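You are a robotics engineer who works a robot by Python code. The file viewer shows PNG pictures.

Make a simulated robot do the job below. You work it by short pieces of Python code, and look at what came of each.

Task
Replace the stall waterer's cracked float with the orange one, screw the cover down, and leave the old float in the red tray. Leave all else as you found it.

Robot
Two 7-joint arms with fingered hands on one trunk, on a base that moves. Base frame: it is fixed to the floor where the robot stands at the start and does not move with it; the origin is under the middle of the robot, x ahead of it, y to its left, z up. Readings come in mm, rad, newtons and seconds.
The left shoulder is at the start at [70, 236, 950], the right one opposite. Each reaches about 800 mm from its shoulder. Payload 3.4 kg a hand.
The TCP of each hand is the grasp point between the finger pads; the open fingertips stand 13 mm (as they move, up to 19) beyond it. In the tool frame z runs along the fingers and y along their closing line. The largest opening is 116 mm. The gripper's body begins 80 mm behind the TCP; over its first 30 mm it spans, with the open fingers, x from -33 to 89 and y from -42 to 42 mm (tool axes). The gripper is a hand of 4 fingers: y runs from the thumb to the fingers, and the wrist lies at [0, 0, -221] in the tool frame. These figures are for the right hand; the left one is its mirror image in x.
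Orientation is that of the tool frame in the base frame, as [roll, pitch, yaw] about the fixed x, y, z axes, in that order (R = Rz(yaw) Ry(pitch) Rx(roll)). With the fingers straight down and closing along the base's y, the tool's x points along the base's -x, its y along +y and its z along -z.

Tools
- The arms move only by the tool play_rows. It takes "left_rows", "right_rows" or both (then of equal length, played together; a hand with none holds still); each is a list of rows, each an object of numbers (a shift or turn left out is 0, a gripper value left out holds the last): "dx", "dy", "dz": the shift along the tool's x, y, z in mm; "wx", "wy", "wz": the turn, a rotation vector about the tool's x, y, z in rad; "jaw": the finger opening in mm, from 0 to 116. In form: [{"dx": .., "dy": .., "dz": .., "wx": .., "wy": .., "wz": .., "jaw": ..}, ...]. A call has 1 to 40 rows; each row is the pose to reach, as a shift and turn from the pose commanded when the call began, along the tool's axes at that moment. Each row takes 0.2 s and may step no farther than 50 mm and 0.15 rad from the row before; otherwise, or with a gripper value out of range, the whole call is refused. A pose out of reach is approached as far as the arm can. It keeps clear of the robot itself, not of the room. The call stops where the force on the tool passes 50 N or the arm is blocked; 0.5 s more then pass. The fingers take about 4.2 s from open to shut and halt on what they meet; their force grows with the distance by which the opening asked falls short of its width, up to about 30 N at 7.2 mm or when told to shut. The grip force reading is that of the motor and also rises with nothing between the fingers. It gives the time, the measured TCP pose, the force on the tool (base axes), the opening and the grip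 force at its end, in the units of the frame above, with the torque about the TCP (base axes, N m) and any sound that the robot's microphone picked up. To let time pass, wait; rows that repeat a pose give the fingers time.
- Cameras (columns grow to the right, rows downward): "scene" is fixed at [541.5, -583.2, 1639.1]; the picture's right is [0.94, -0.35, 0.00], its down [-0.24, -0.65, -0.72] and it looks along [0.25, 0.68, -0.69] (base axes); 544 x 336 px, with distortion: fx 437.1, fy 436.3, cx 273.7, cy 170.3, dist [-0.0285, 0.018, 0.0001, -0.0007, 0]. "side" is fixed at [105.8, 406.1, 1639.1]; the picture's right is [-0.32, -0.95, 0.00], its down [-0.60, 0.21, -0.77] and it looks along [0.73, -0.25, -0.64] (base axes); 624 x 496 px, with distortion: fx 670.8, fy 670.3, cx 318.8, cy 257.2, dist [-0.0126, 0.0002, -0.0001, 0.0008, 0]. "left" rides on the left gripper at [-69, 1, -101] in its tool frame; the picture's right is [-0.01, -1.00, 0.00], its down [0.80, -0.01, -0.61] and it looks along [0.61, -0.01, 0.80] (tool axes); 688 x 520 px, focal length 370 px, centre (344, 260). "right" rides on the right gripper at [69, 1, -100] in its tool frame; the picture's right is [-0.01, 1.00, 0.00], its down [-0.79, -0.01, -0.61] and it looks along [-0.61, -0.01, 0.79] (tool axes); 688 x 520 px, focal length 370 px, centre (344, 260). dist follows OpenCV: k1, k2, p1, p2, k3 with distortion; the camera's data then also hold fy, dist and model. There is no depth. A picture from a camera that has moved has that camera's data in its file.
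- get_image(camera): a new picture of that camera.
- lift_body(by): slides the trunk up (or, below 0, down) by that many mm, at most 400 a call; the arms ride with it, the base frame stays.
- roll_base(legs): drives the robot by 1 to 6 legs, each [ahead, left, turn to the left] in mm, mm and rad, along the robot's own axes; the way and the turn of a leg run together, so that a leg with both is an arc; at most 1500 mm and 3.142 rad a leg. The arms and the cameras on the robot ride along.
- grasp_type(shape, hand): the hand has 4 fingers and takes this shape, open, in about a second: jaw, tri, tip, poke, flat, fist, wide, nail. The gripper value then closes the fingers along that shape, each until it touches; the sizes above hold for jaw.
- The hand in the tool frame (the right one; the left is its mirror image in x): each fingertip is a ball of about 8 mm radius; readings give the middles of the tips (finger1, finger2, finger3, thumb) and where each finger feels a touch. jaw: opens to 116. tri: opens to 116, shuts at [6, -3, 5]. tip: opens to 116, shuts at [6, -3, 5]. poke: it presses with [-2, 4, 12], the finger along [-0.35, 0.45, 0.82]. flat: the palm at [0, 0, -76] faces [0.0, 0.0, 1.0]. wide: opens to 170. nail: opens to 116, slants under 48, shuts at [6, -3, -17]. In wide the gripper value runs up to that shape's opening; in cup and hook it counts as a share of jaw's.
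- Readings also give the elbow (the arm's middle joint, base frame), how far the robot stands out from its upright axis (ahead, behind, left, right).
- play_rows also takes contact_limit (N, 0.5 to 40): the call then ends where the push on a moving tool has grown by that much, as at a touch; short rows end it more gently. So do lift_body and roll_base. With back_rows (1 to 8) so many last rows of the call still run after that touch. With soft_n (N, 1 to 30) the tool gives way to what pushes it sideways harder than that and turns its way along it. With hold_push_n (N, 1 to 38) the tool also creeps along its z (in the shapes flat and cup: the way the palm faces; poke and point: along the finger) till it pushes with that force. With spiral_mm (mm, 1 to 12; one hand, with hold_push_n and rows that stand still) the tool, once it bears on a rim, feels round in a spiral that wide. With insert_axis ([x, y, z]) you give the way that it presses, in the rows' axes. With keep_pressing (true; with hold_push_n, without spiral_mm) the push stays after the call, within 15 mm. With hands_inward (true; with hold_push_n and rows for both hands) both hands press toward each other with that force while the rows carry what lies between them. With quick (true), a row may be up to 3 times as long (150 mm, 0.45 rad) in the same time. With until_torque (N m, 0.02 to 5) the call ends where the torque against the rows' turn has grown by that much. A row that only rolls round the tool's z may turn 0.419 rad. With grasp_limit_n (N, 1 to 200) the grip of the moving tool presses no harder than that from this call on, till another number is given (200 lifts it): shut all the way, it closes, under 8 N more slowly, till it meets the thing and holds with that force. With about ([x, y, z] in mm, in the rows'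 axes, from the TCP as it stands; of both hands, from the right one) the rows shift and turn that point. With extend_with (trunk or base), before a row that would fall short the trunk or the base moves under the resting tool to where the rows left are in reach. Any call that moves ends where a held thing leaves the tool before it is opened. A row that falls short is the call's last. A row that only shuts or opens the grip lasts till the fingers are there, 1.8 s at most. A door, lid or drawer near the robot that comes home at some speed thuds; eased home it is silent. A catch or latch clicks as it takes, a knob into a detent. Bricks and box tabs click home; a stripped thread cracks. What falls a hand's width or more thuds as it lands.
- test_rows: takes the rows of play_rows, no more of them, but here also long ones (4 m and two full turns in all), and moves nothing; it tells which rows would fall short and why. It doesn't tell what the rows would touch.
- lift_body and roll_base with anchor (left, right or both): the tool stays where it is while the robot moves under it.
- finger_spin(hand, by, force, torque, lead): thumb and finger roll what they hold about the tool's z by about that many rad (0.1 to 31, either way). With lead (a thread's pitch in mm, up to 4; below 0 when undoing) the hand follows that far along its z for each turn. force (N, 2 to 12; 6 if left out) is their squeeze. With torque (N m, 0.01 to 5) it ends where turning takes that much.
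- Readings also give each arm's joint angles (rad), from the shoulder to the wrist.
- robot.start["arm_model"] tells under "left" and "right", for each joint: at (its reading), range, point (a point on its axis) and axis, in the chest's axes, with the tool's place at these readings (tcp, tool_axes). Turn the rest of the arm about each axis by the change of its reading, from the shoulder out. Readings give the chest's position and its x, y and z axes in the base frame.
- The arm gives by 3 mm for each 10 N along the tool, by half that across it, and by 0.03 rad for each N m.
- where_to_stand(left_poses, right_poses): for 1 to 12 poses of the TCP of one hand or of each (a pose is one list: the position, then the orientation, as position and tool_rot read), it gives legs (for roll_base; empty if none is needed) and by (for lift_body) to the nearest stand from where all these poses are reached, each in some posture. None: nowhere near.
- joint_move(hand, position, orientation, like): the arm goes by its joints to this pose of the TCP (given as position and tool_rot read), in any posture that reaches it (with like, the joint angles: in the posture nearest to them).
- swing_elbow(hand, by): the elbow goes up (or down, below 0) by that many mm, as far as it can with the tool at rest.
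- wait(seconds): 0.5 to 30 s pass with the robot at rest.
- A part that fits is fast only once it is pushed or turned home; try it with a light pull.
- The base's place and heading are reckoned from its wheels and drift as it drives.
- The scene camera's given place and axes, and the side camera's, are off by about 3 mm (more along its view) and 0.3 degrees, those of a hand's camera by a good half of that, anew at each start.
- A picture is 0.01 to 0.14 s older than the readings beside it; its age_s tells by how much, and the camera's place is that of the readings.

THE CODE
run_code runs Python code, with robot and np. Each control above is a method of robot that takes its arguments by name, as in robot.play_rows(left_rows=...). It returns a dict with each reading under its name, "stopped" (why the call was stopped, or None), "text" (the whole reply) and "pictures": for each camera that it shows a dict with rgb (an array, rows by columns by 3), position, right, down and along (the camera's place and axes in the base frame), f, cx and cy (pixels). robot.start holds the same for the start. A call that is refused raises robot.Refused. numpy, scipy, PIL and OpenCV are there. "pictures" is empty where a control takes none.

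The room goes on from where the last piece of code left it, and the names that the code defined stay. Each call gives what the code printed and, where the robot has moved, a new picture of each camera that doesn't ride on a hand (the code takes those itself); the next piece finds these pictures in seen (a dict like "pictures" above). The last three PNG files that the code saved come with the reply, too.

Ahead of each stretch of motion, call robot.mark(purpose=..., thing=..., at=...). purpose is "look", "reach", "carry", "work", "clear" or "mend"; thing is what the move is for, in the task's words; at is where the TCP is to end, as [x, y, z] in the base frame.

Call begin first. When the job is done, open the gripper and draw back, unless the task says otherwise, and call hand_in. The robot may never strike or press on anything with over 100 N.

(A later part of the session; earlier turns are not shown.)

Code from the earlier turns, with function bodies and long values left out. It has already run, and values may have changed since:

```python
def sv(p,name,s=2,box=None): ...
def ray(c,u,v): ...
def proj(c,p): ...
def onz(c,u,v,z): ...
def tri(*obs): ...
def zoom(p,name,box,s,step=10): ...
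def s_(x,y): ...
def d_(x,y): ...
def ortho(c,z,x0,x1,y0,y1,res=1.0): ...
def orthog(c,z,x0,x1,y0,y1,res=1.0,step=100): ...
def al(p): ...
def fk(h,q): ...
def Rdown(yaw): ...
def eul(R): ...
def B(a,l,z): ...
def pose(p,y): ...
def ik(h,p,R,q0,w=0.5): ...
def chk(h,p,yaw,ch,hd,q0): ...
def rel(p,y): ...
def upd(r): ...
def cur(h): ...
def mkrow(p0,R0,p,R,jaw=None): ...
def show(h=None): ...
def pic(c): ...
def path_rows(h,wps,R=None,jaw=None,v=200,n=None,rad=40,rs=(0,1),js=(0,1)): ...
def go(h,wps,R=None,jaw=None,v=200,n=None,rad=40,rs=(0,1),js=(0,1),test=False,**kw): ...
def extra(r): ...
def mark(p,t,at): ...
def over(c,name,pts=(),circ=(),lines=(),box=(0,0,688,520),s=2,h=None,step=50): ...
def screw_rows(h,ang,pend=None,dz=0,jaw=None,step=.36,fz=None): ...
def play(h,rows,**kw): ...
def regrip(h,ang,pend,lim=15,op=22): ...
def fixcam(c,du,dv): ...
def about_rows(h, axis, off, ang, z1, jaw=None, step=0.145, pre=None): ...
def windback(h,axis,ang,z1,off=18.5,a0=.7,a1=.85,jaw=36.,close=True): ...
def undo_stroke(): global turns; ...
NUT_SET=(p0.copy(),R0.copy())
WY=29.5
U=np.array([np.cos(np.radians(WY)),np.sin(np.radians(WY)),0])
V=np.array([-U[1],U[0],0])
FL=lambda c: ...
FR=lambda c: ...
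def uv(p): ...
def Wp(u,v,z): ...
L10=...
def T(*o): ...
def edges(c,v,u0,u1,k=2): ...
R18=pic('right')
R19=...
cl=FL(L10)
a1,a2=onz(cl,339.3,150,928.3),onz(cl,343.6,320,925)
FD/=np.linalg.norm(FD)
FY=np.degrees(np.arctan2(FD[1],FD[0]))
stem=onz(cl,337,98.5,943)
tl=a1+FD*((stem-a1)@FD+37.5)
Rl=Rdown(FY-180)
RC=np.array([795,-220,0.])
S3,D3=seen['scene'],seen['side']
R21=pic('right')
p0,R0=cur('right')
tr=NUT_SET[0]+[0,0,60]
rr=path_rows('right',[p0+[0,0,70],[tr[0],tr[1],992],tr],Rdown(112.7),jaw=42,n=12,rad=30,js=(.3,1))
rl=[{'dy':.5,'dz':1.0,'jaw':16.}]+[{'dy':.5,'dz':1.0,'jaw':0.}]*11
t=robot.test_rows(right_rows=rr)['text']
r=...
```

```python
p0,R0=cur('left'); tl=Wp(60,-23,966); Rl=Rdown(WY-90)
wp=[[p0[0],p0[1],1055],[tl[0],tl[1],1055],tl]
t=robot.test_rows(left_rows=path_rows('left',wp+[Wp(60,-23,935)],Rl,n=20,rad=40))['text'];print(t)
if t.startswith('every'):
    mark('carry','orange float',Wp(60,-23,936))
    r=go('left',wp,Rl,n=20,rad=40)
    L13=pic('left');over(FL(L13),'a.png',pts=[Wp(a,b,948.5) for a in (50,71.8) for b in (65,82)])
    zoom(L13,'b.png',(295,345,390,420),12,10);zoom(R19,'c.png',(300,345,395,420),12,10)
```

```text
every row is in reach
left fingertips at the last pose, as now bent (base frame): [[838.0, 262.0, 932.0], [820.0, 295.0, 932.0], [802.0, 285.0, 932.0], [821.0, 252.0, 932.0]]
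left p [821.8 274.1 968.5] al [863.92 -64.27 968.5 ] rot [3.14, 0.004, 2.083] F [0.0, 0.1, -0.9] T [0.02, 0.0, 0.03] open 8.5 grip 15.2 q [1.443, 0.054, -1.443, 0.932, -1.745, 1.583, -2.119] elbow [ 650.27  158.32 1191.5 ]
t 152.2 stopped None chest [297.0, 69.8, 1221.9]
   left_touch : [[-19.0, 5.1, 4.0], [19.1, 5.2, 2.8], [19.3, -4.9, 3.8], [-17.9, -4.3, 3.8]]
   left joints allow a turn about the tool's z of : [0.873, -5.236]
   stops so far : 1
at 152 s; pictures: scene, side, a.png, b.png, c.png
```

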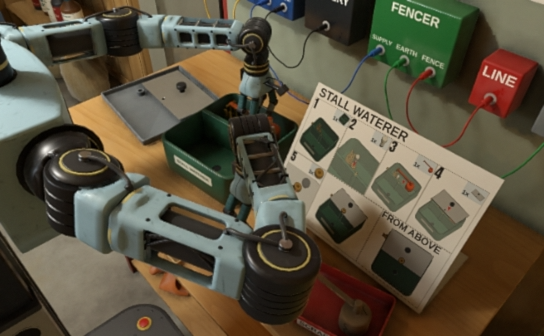

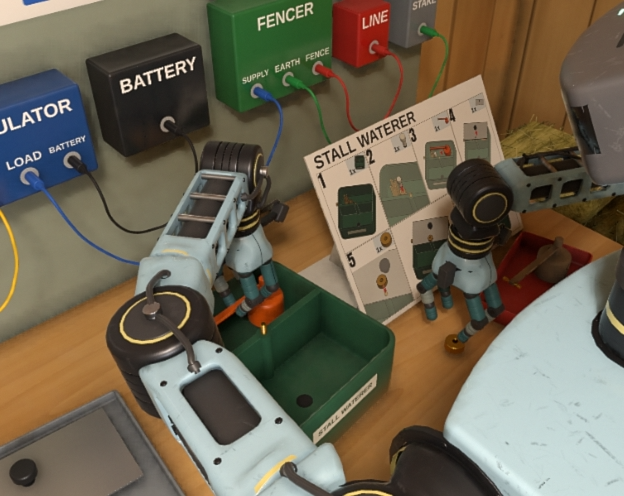

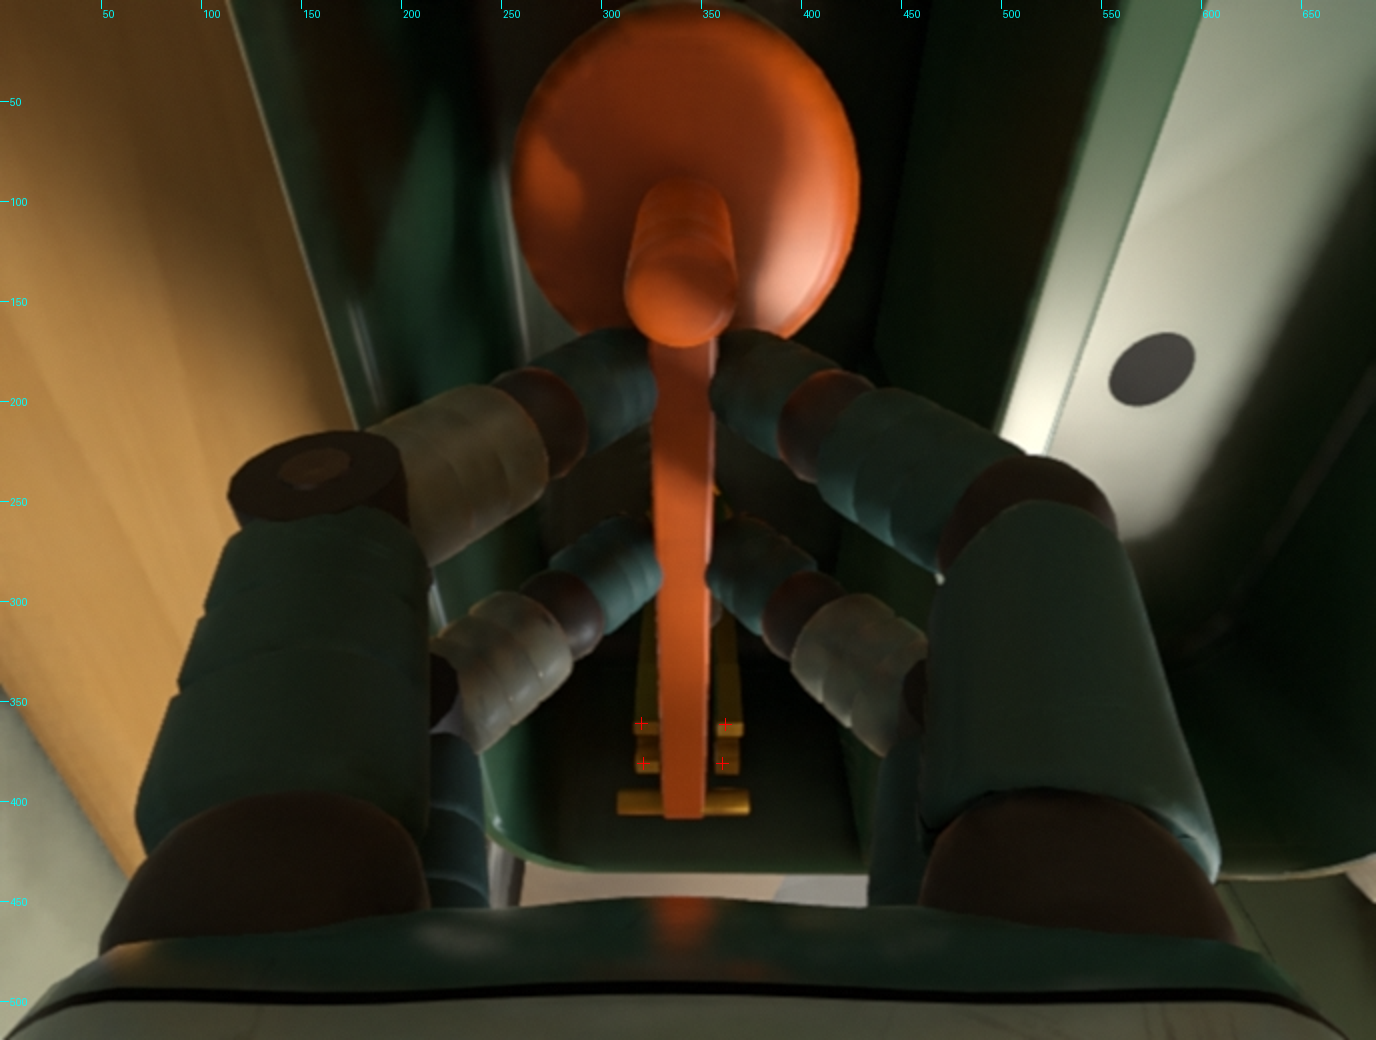

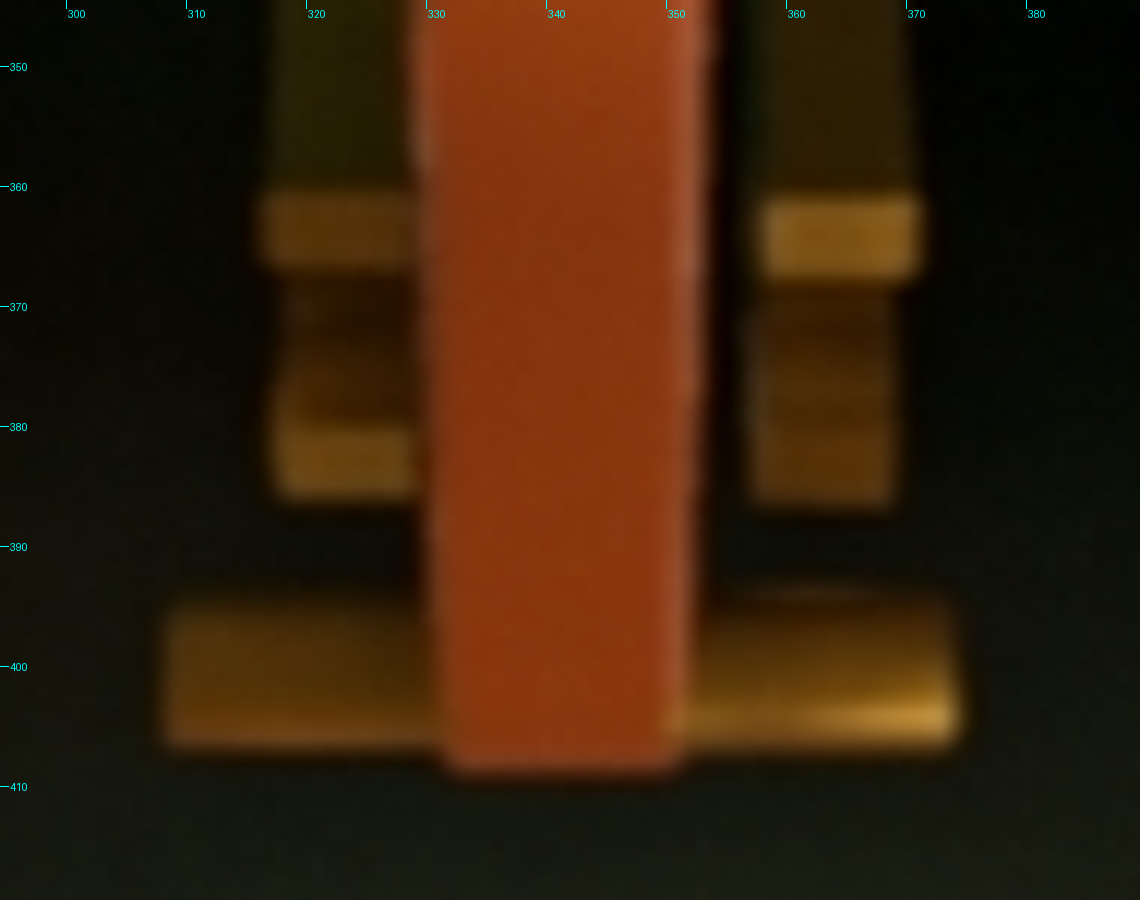

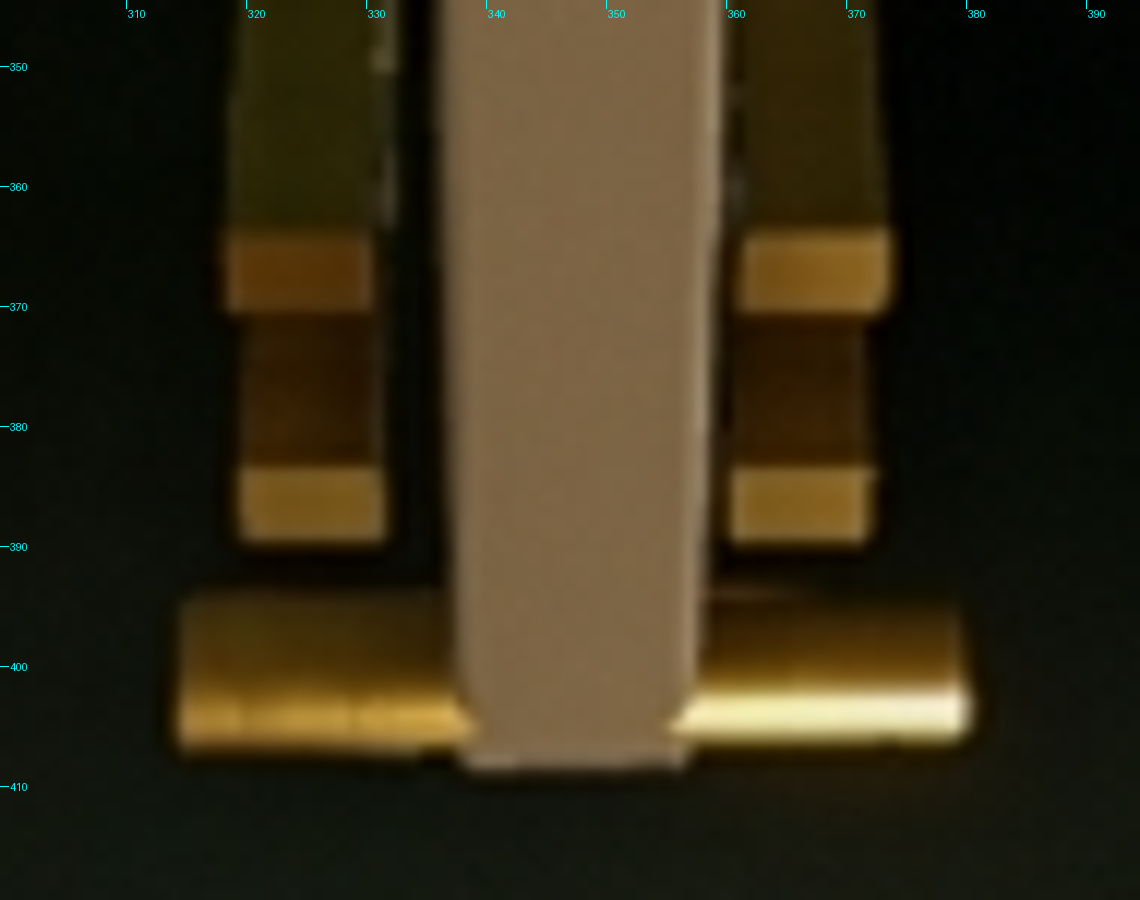

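```python
for nm,cc,tz,pin,pr in (('new',FL(L13),968.5,(341.2,400.7),[(322.7,363.7),(364.3,364.3),(323.3,383),(363,383.5)]),('old',FR(R19),965.0,(347.2,400.4),[(324.5,367),(367.5,367),(325.5,386.5),(366.3,386.5)]),('seated',FR(R18),935.6,(347.7,400.6),[(323,423),(372,423),(325,442),(371,442)])):
    P_=uv(onz(cc,*pin,tz-3.7)); F_=np.array([uv(onz(cc,*x,948.5)) for x in pr]); print(nm,P_,F_.mean(0),F_.mean(0)-P_,F_[0,0]-F_[1,0])
```

```text
new [ 60.88  75.03 964.8 ] [ 59.68  75.53 948.5 ] [ -1.2    0.49 -16.3 ] 21.79557271741018
old [ 58.88  74.78 961.3 ] [ 59.57  73.59 948.5 ] [  0.69  -1.19 -12.8 ] 21.925883240791286
seated [ 60.68  74.05 931.9 ] [ 60.63  73.75 948.5 ] [-0.05 -0.3  16.6 ] 21.916277458864606
at 152 s; pictures: none, as the robot has not moved
```

```python
p0,R0=cur('left'); dd=-1.1*U+1.0*V
r=go('left',[p0+dd+[0,0,-6],p0+dd+[0,0,-33.5]],n=11,contact_limit=2)
L14=pic('left');over(FL(L14),'a.png');zoom(L14,'b.png',(295,375,390,450),12,10);zoom(R18,'c.png',(300,375,395,450),12,10)
```

```text
left p [818.8 273.8 944.4] al [861.04 -63.39 944.4 ] rot [3.141, 0.003, 2.085] F [-1.7, 1.9, -1.3] T [-0.03, 0.0, 0.04] open 8.5 grip 15.0 q [1.403, 0.054, -1.466, 0.927, -1.761, 1.539, -2.119] elbow [ 646.82  160.2  1178.8 ]
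t 154.6 stopped stopped in row 9 (left hand): the force on the tool changed by as much as was asked; the commanded pose now lies on the row's line, as far along as the tool got chest [297.0, 69.7, 1223.2]
   left_touch : [[-19.2, 5.2, 3.6], [19.1, 5.0, 2.5], [19.2, -5.0, 3.0], [-18.3, -4.3, 3.6]]
   left joints allow a turn about the tool's z of : [0.873, -5.236]
   stops so far : 1
   stopped in row 9 (left hand) : the force on the tool changed by as much as was asked; the commanded pose now lies on the row's line, as far along as the tool got
at 155 s; pictures: scene, side, a.png, b.png, c.png
```

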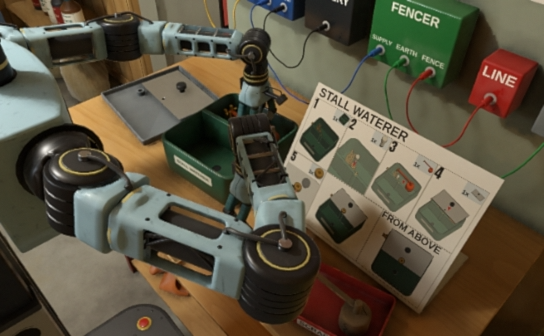

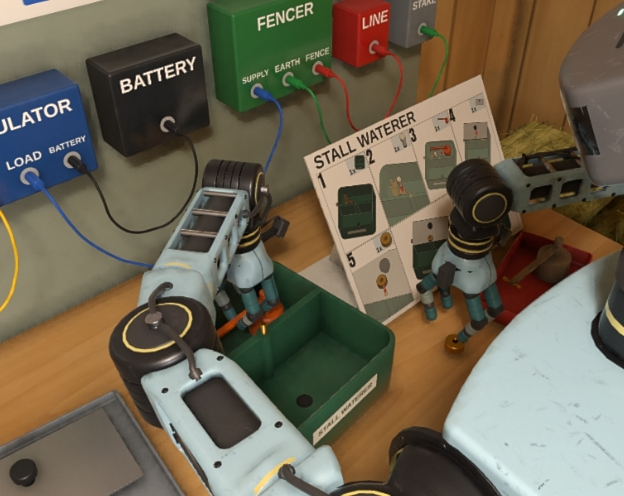

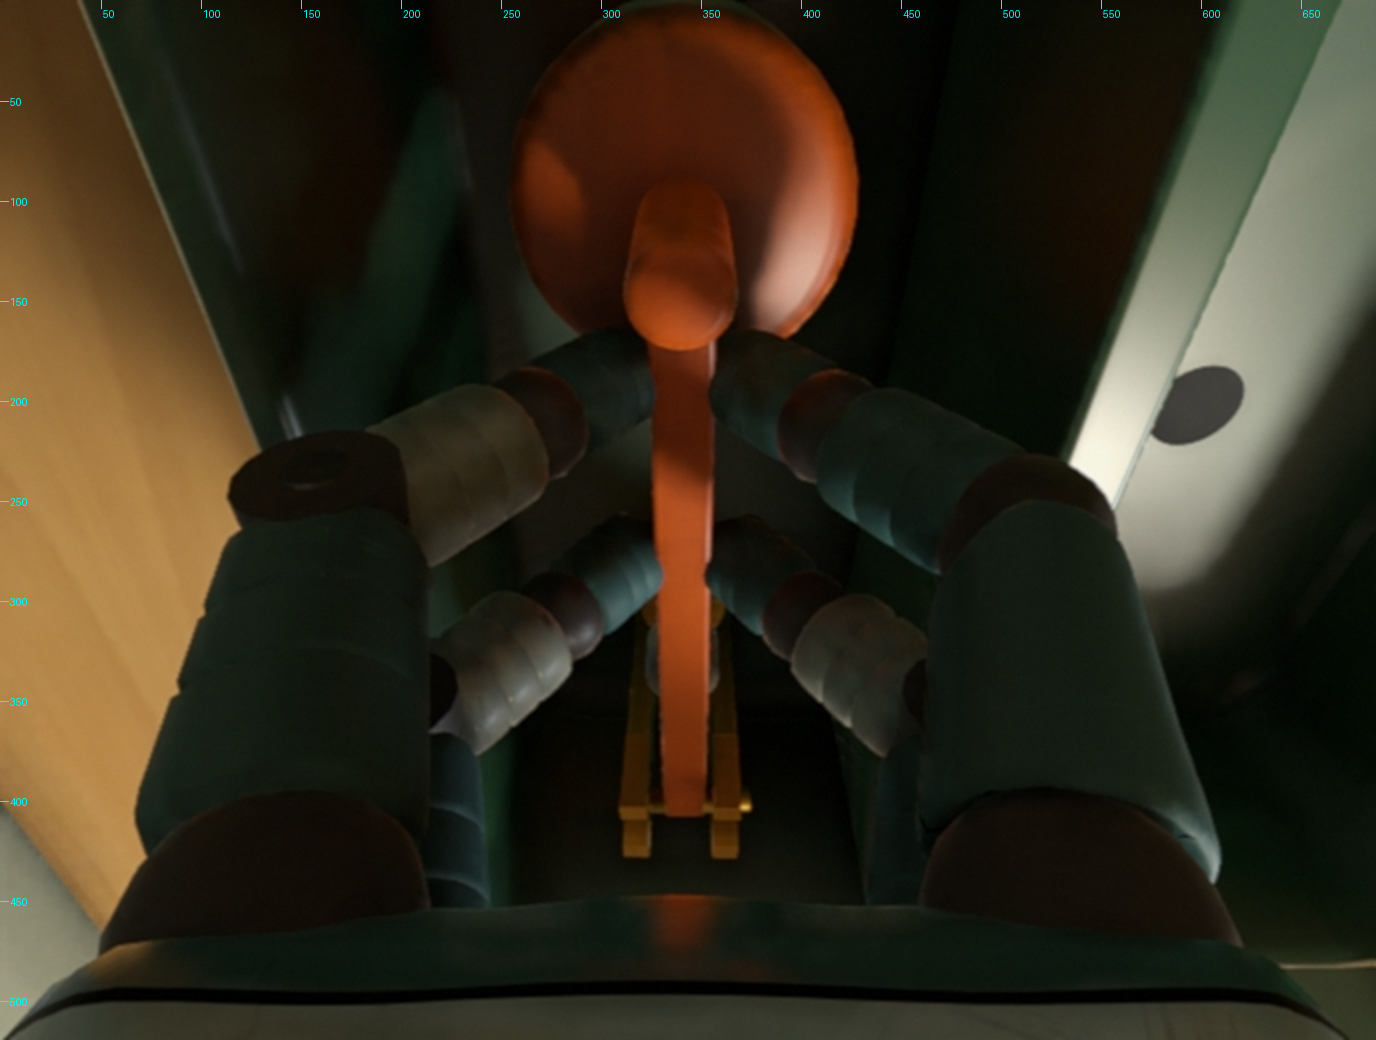

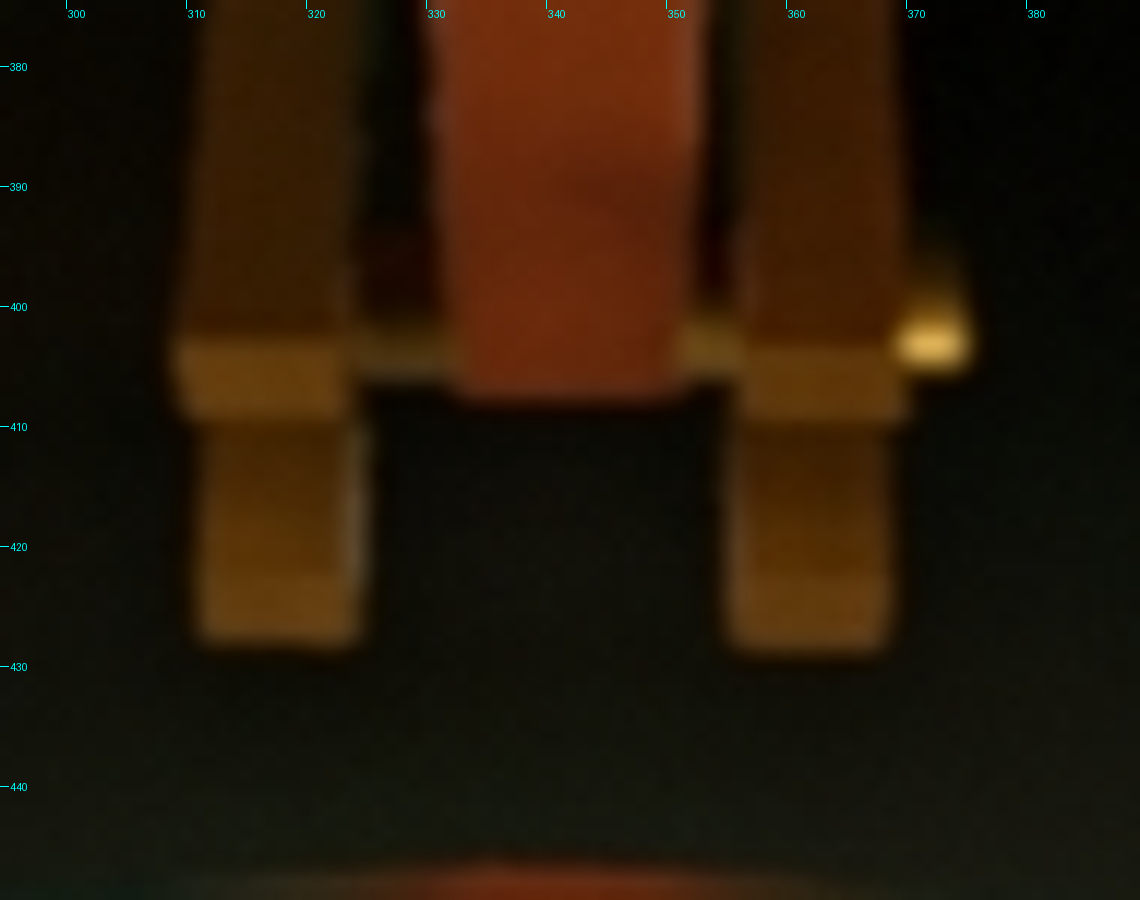

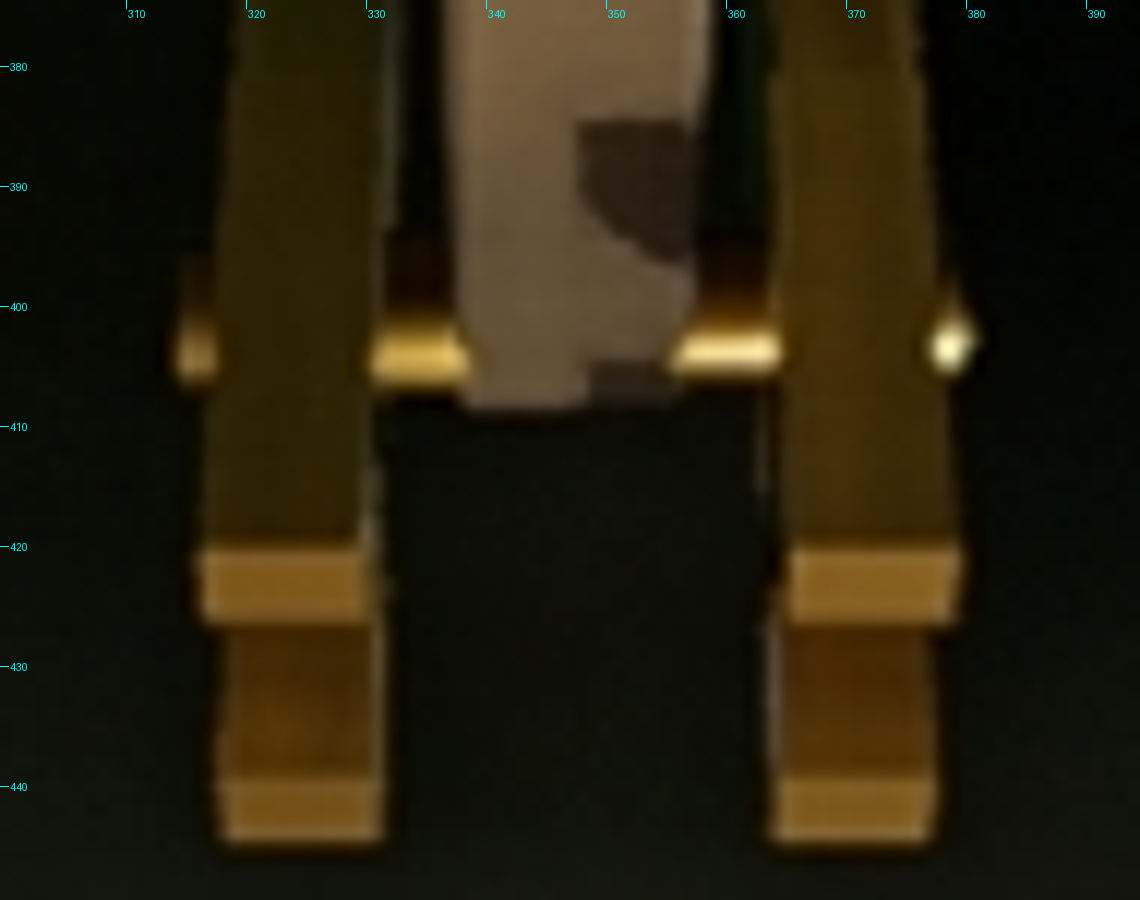

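```python
p0,R0=cur('left'); dd=.9*U+1.3*V
r=go('left',[p0+dd+[0,0,-1.5],p0+dd+[0,0,-10]],n=6,contact_limit=4)
L15=pic('left');over(FL(L15),'a.png');zoom(L15,'b.png',(295,375,390,450),12,10)
```

```text
left p [819.1 274.6 935.8] al [861.62 -62.77 935.8 ] rot [3.139, 0.003, 2.082] F [0.2, -0.7, 1.8] T [-0.04, -0.01, -0.02] open 8.7 grip 14.5 q [1.389, 0.058, -1.475, 0.922, -1.766, 1.524, -2.128] elbow [ 647.75  159.05 1177.7 ]
t 156.1 stopped None chest [297.5, 67.7, 1223.1]
   left_touch : [[-18.8, 5.8, 4.4], [18.7, 5.1, 2.9], [18.9, -5.2, 2.8], [-17.9, -4.9, 4.5]]
   left joints allow a turn about the tool's z of : [0.873, -5.236]
   stops so far : 1
at 156 s; pictures: scene, side, a.png, b.png
```

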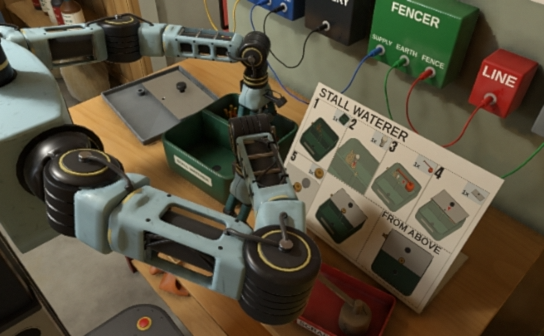

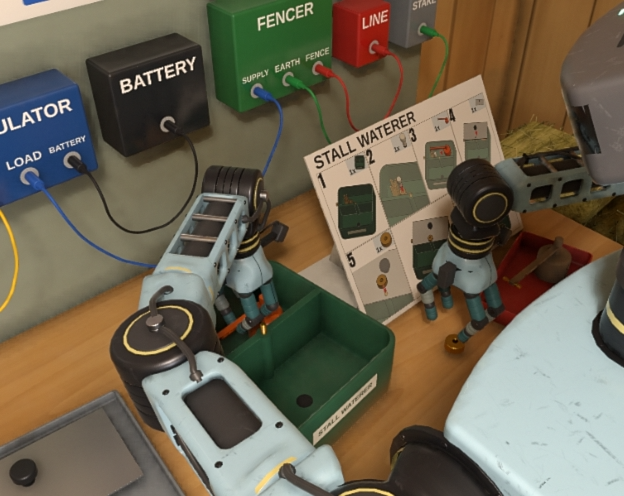

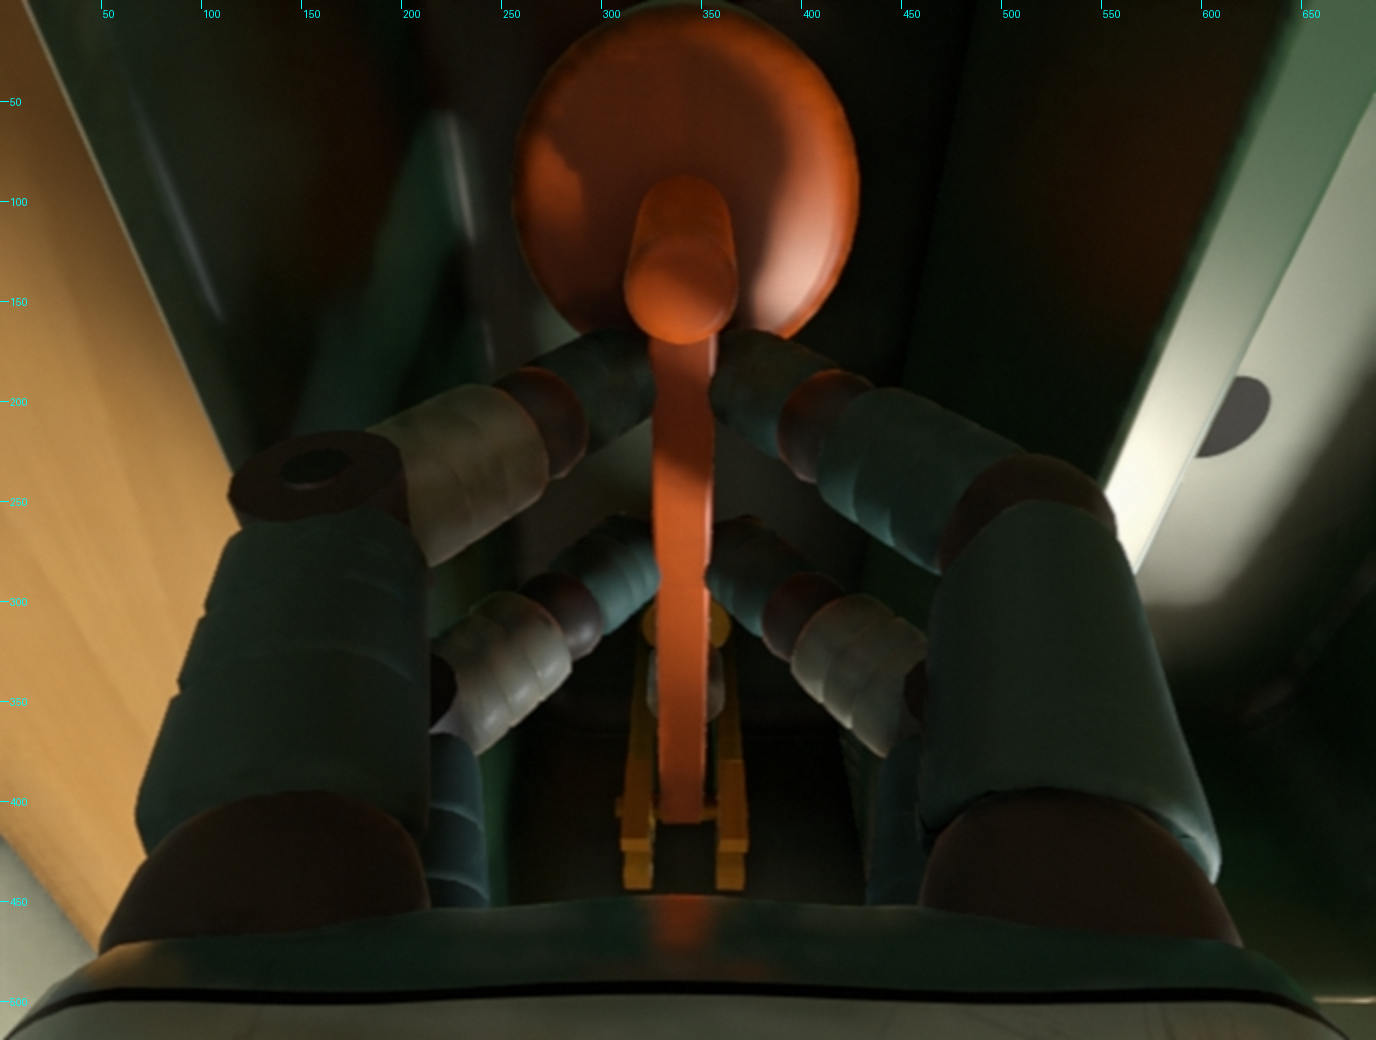

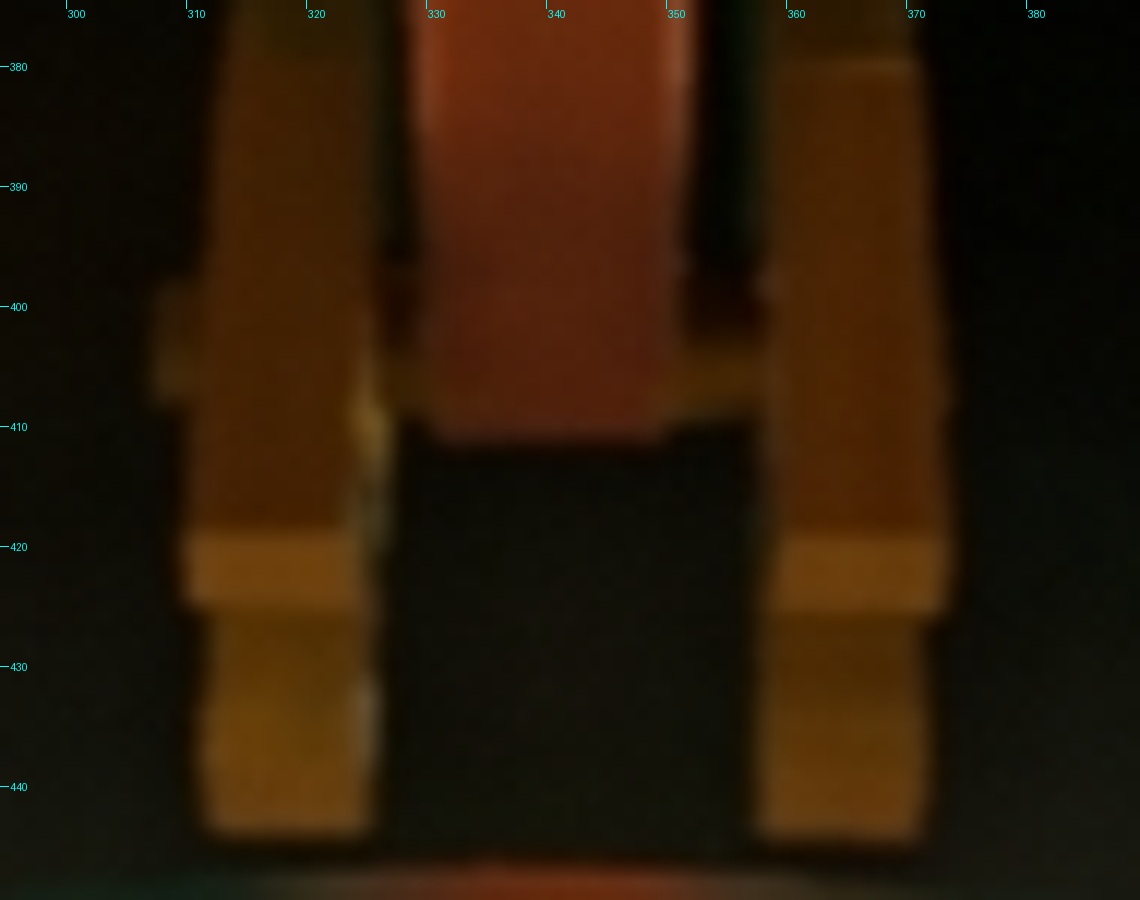

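```python
mark('clear','orange float',Wp(60,-23,1000))
r=play('left',[{'jaw':21.}])
L16=pic('left');over(FL(L16),'a.png')
def bright(c,g=.6): return (255*(c['rgb']/255.)**g).astype(np.uint8)
zoom(bright(L16),'b.png',(295,375,390,450),12,10)
```

```text
left p [817.7 275.7 934.5] al [860.75 -61.21 934.5 ] rot [3.14, 0.004, 2.083] F [0.0, -0.4, 0.1] T [-0.04, 0.0, 0.01] open 22.2 grip 0.0 q [1.388, 0.059, -1.475, 0.923, -1.768, 1.522, -2.126] elbow [ 650.62  158.39 1175.3 ]
t 157.2 stopped None chest [297.5, 68.2, 1223.1]
   left_mean force : [0.53, -1.01, 0.95]
   right_mean force : [-0.13, 0.0, -0.08]
   left joints allow a turn about the tool's z of : [0.873, -5.236]
   stops so far : 1
  tips [[-19.2, 18.4, 3.4], [18.8, 18.8, 4.3], [19.0, -18.0, 4.1], [-18.3, -18.5, 4.3]]
at 157 s; pictures: scene, side, a.png, b.png
```

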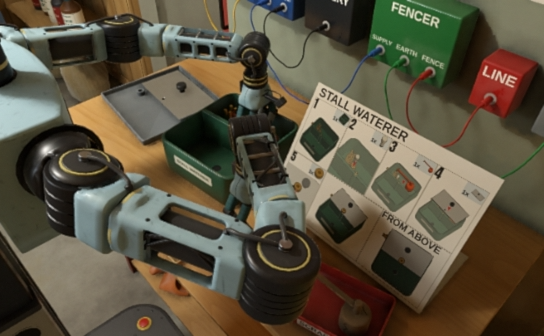

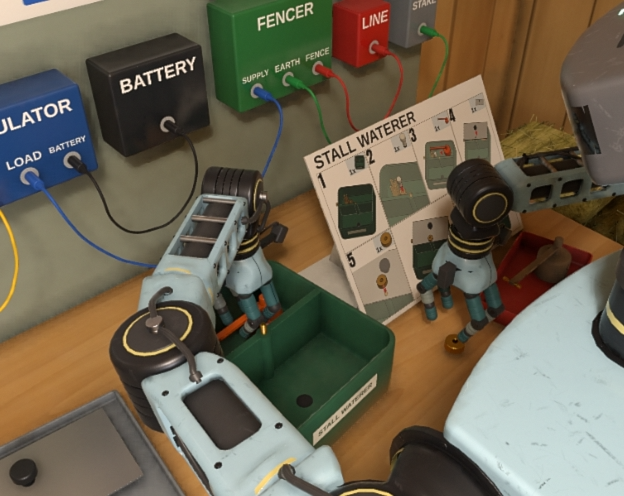

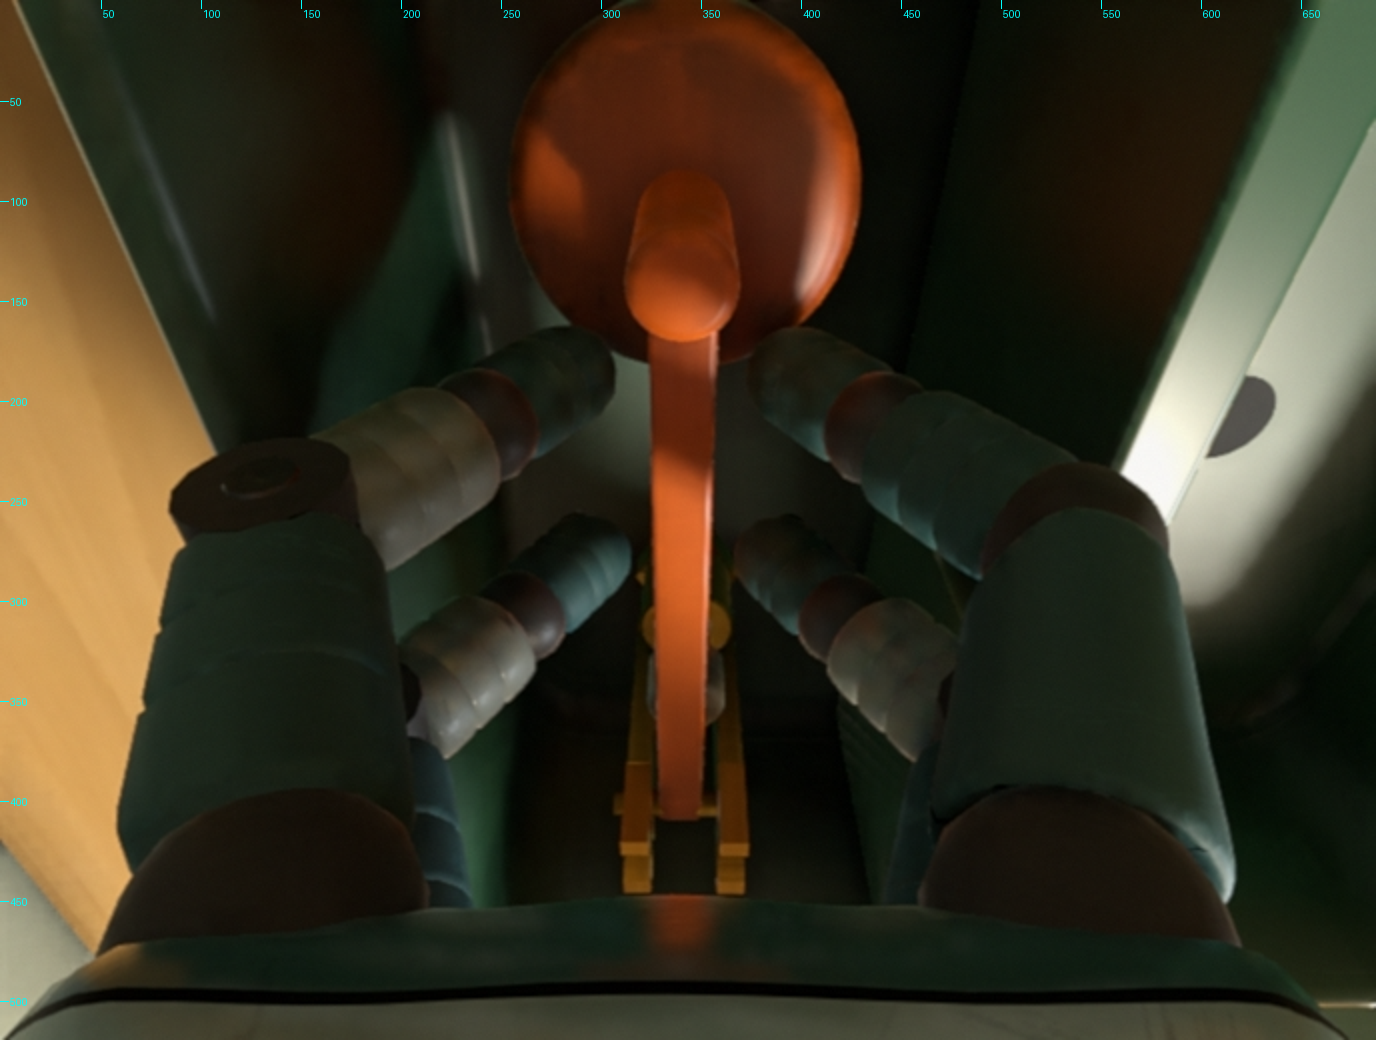

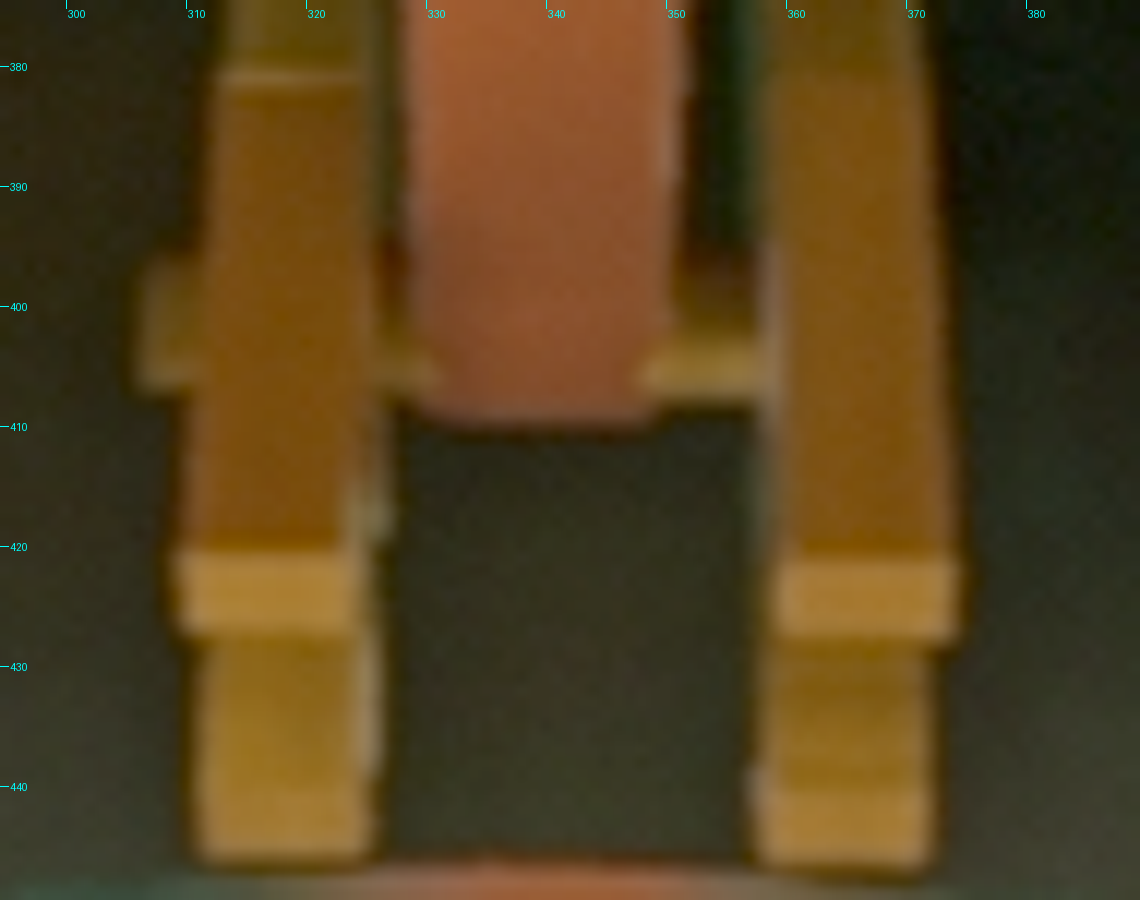

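```python
p0,R0=cur('left'); tl=np.array([675,618.2,925.]); Rl=Rdown(np.degrees(1.8885)-180)
wp=[[p0[0],p0[1],1005],[tl[0],tl[1],995],tl]
t=robot.test_rows(left_rows=path_rows('left',wp,Rl,n=15,rad=35))['text'];print(t)
if t.startswith('every'):
    mark('reach',"cover's knob",[675,618.2,899])
    r=go('left',wp,Rl,n=15,rad=35,jaw=42,js=(.35,.9))
    L17=pic('left');over(FL(L17),'a.png');D4=pic('side');zoom(D4,'b.png',(140,250,340,400),7,10);zoom(D4,'c.png',(175,325,235,385),16,5)
```

```text
every row is in reach
left fingertips at the last pose, as now bent (base frame): [[699.0, 605.0, 921.0], [687.0, 641.0, 921.0], [653.0, 630.0, 921.0], [665.0, 594.0, 921.0]]
left p [674.4 618.2 926.6] al [860.73 310.06 926.6 ] rot [3.14, -0.001, 1.893] F [-0.3, 0.7, 0.0] T [-0.04, 0.0, 0.0] open 42.1 grip 0.0 q [1.316, 0.948, -1.408, 1.248, -1.698, 1.475, -2.883] elbow [ 562.11  381.1  1182.1 ]
t 161.4 stopped None chest [295.8, 71.1, 1223.4]
   left joints allow a turn about the tool's z of : [0.0, -5.934]
   stops so far : 1
at 161 s; pictures: scene, side, a.png, b.png, c.png
```

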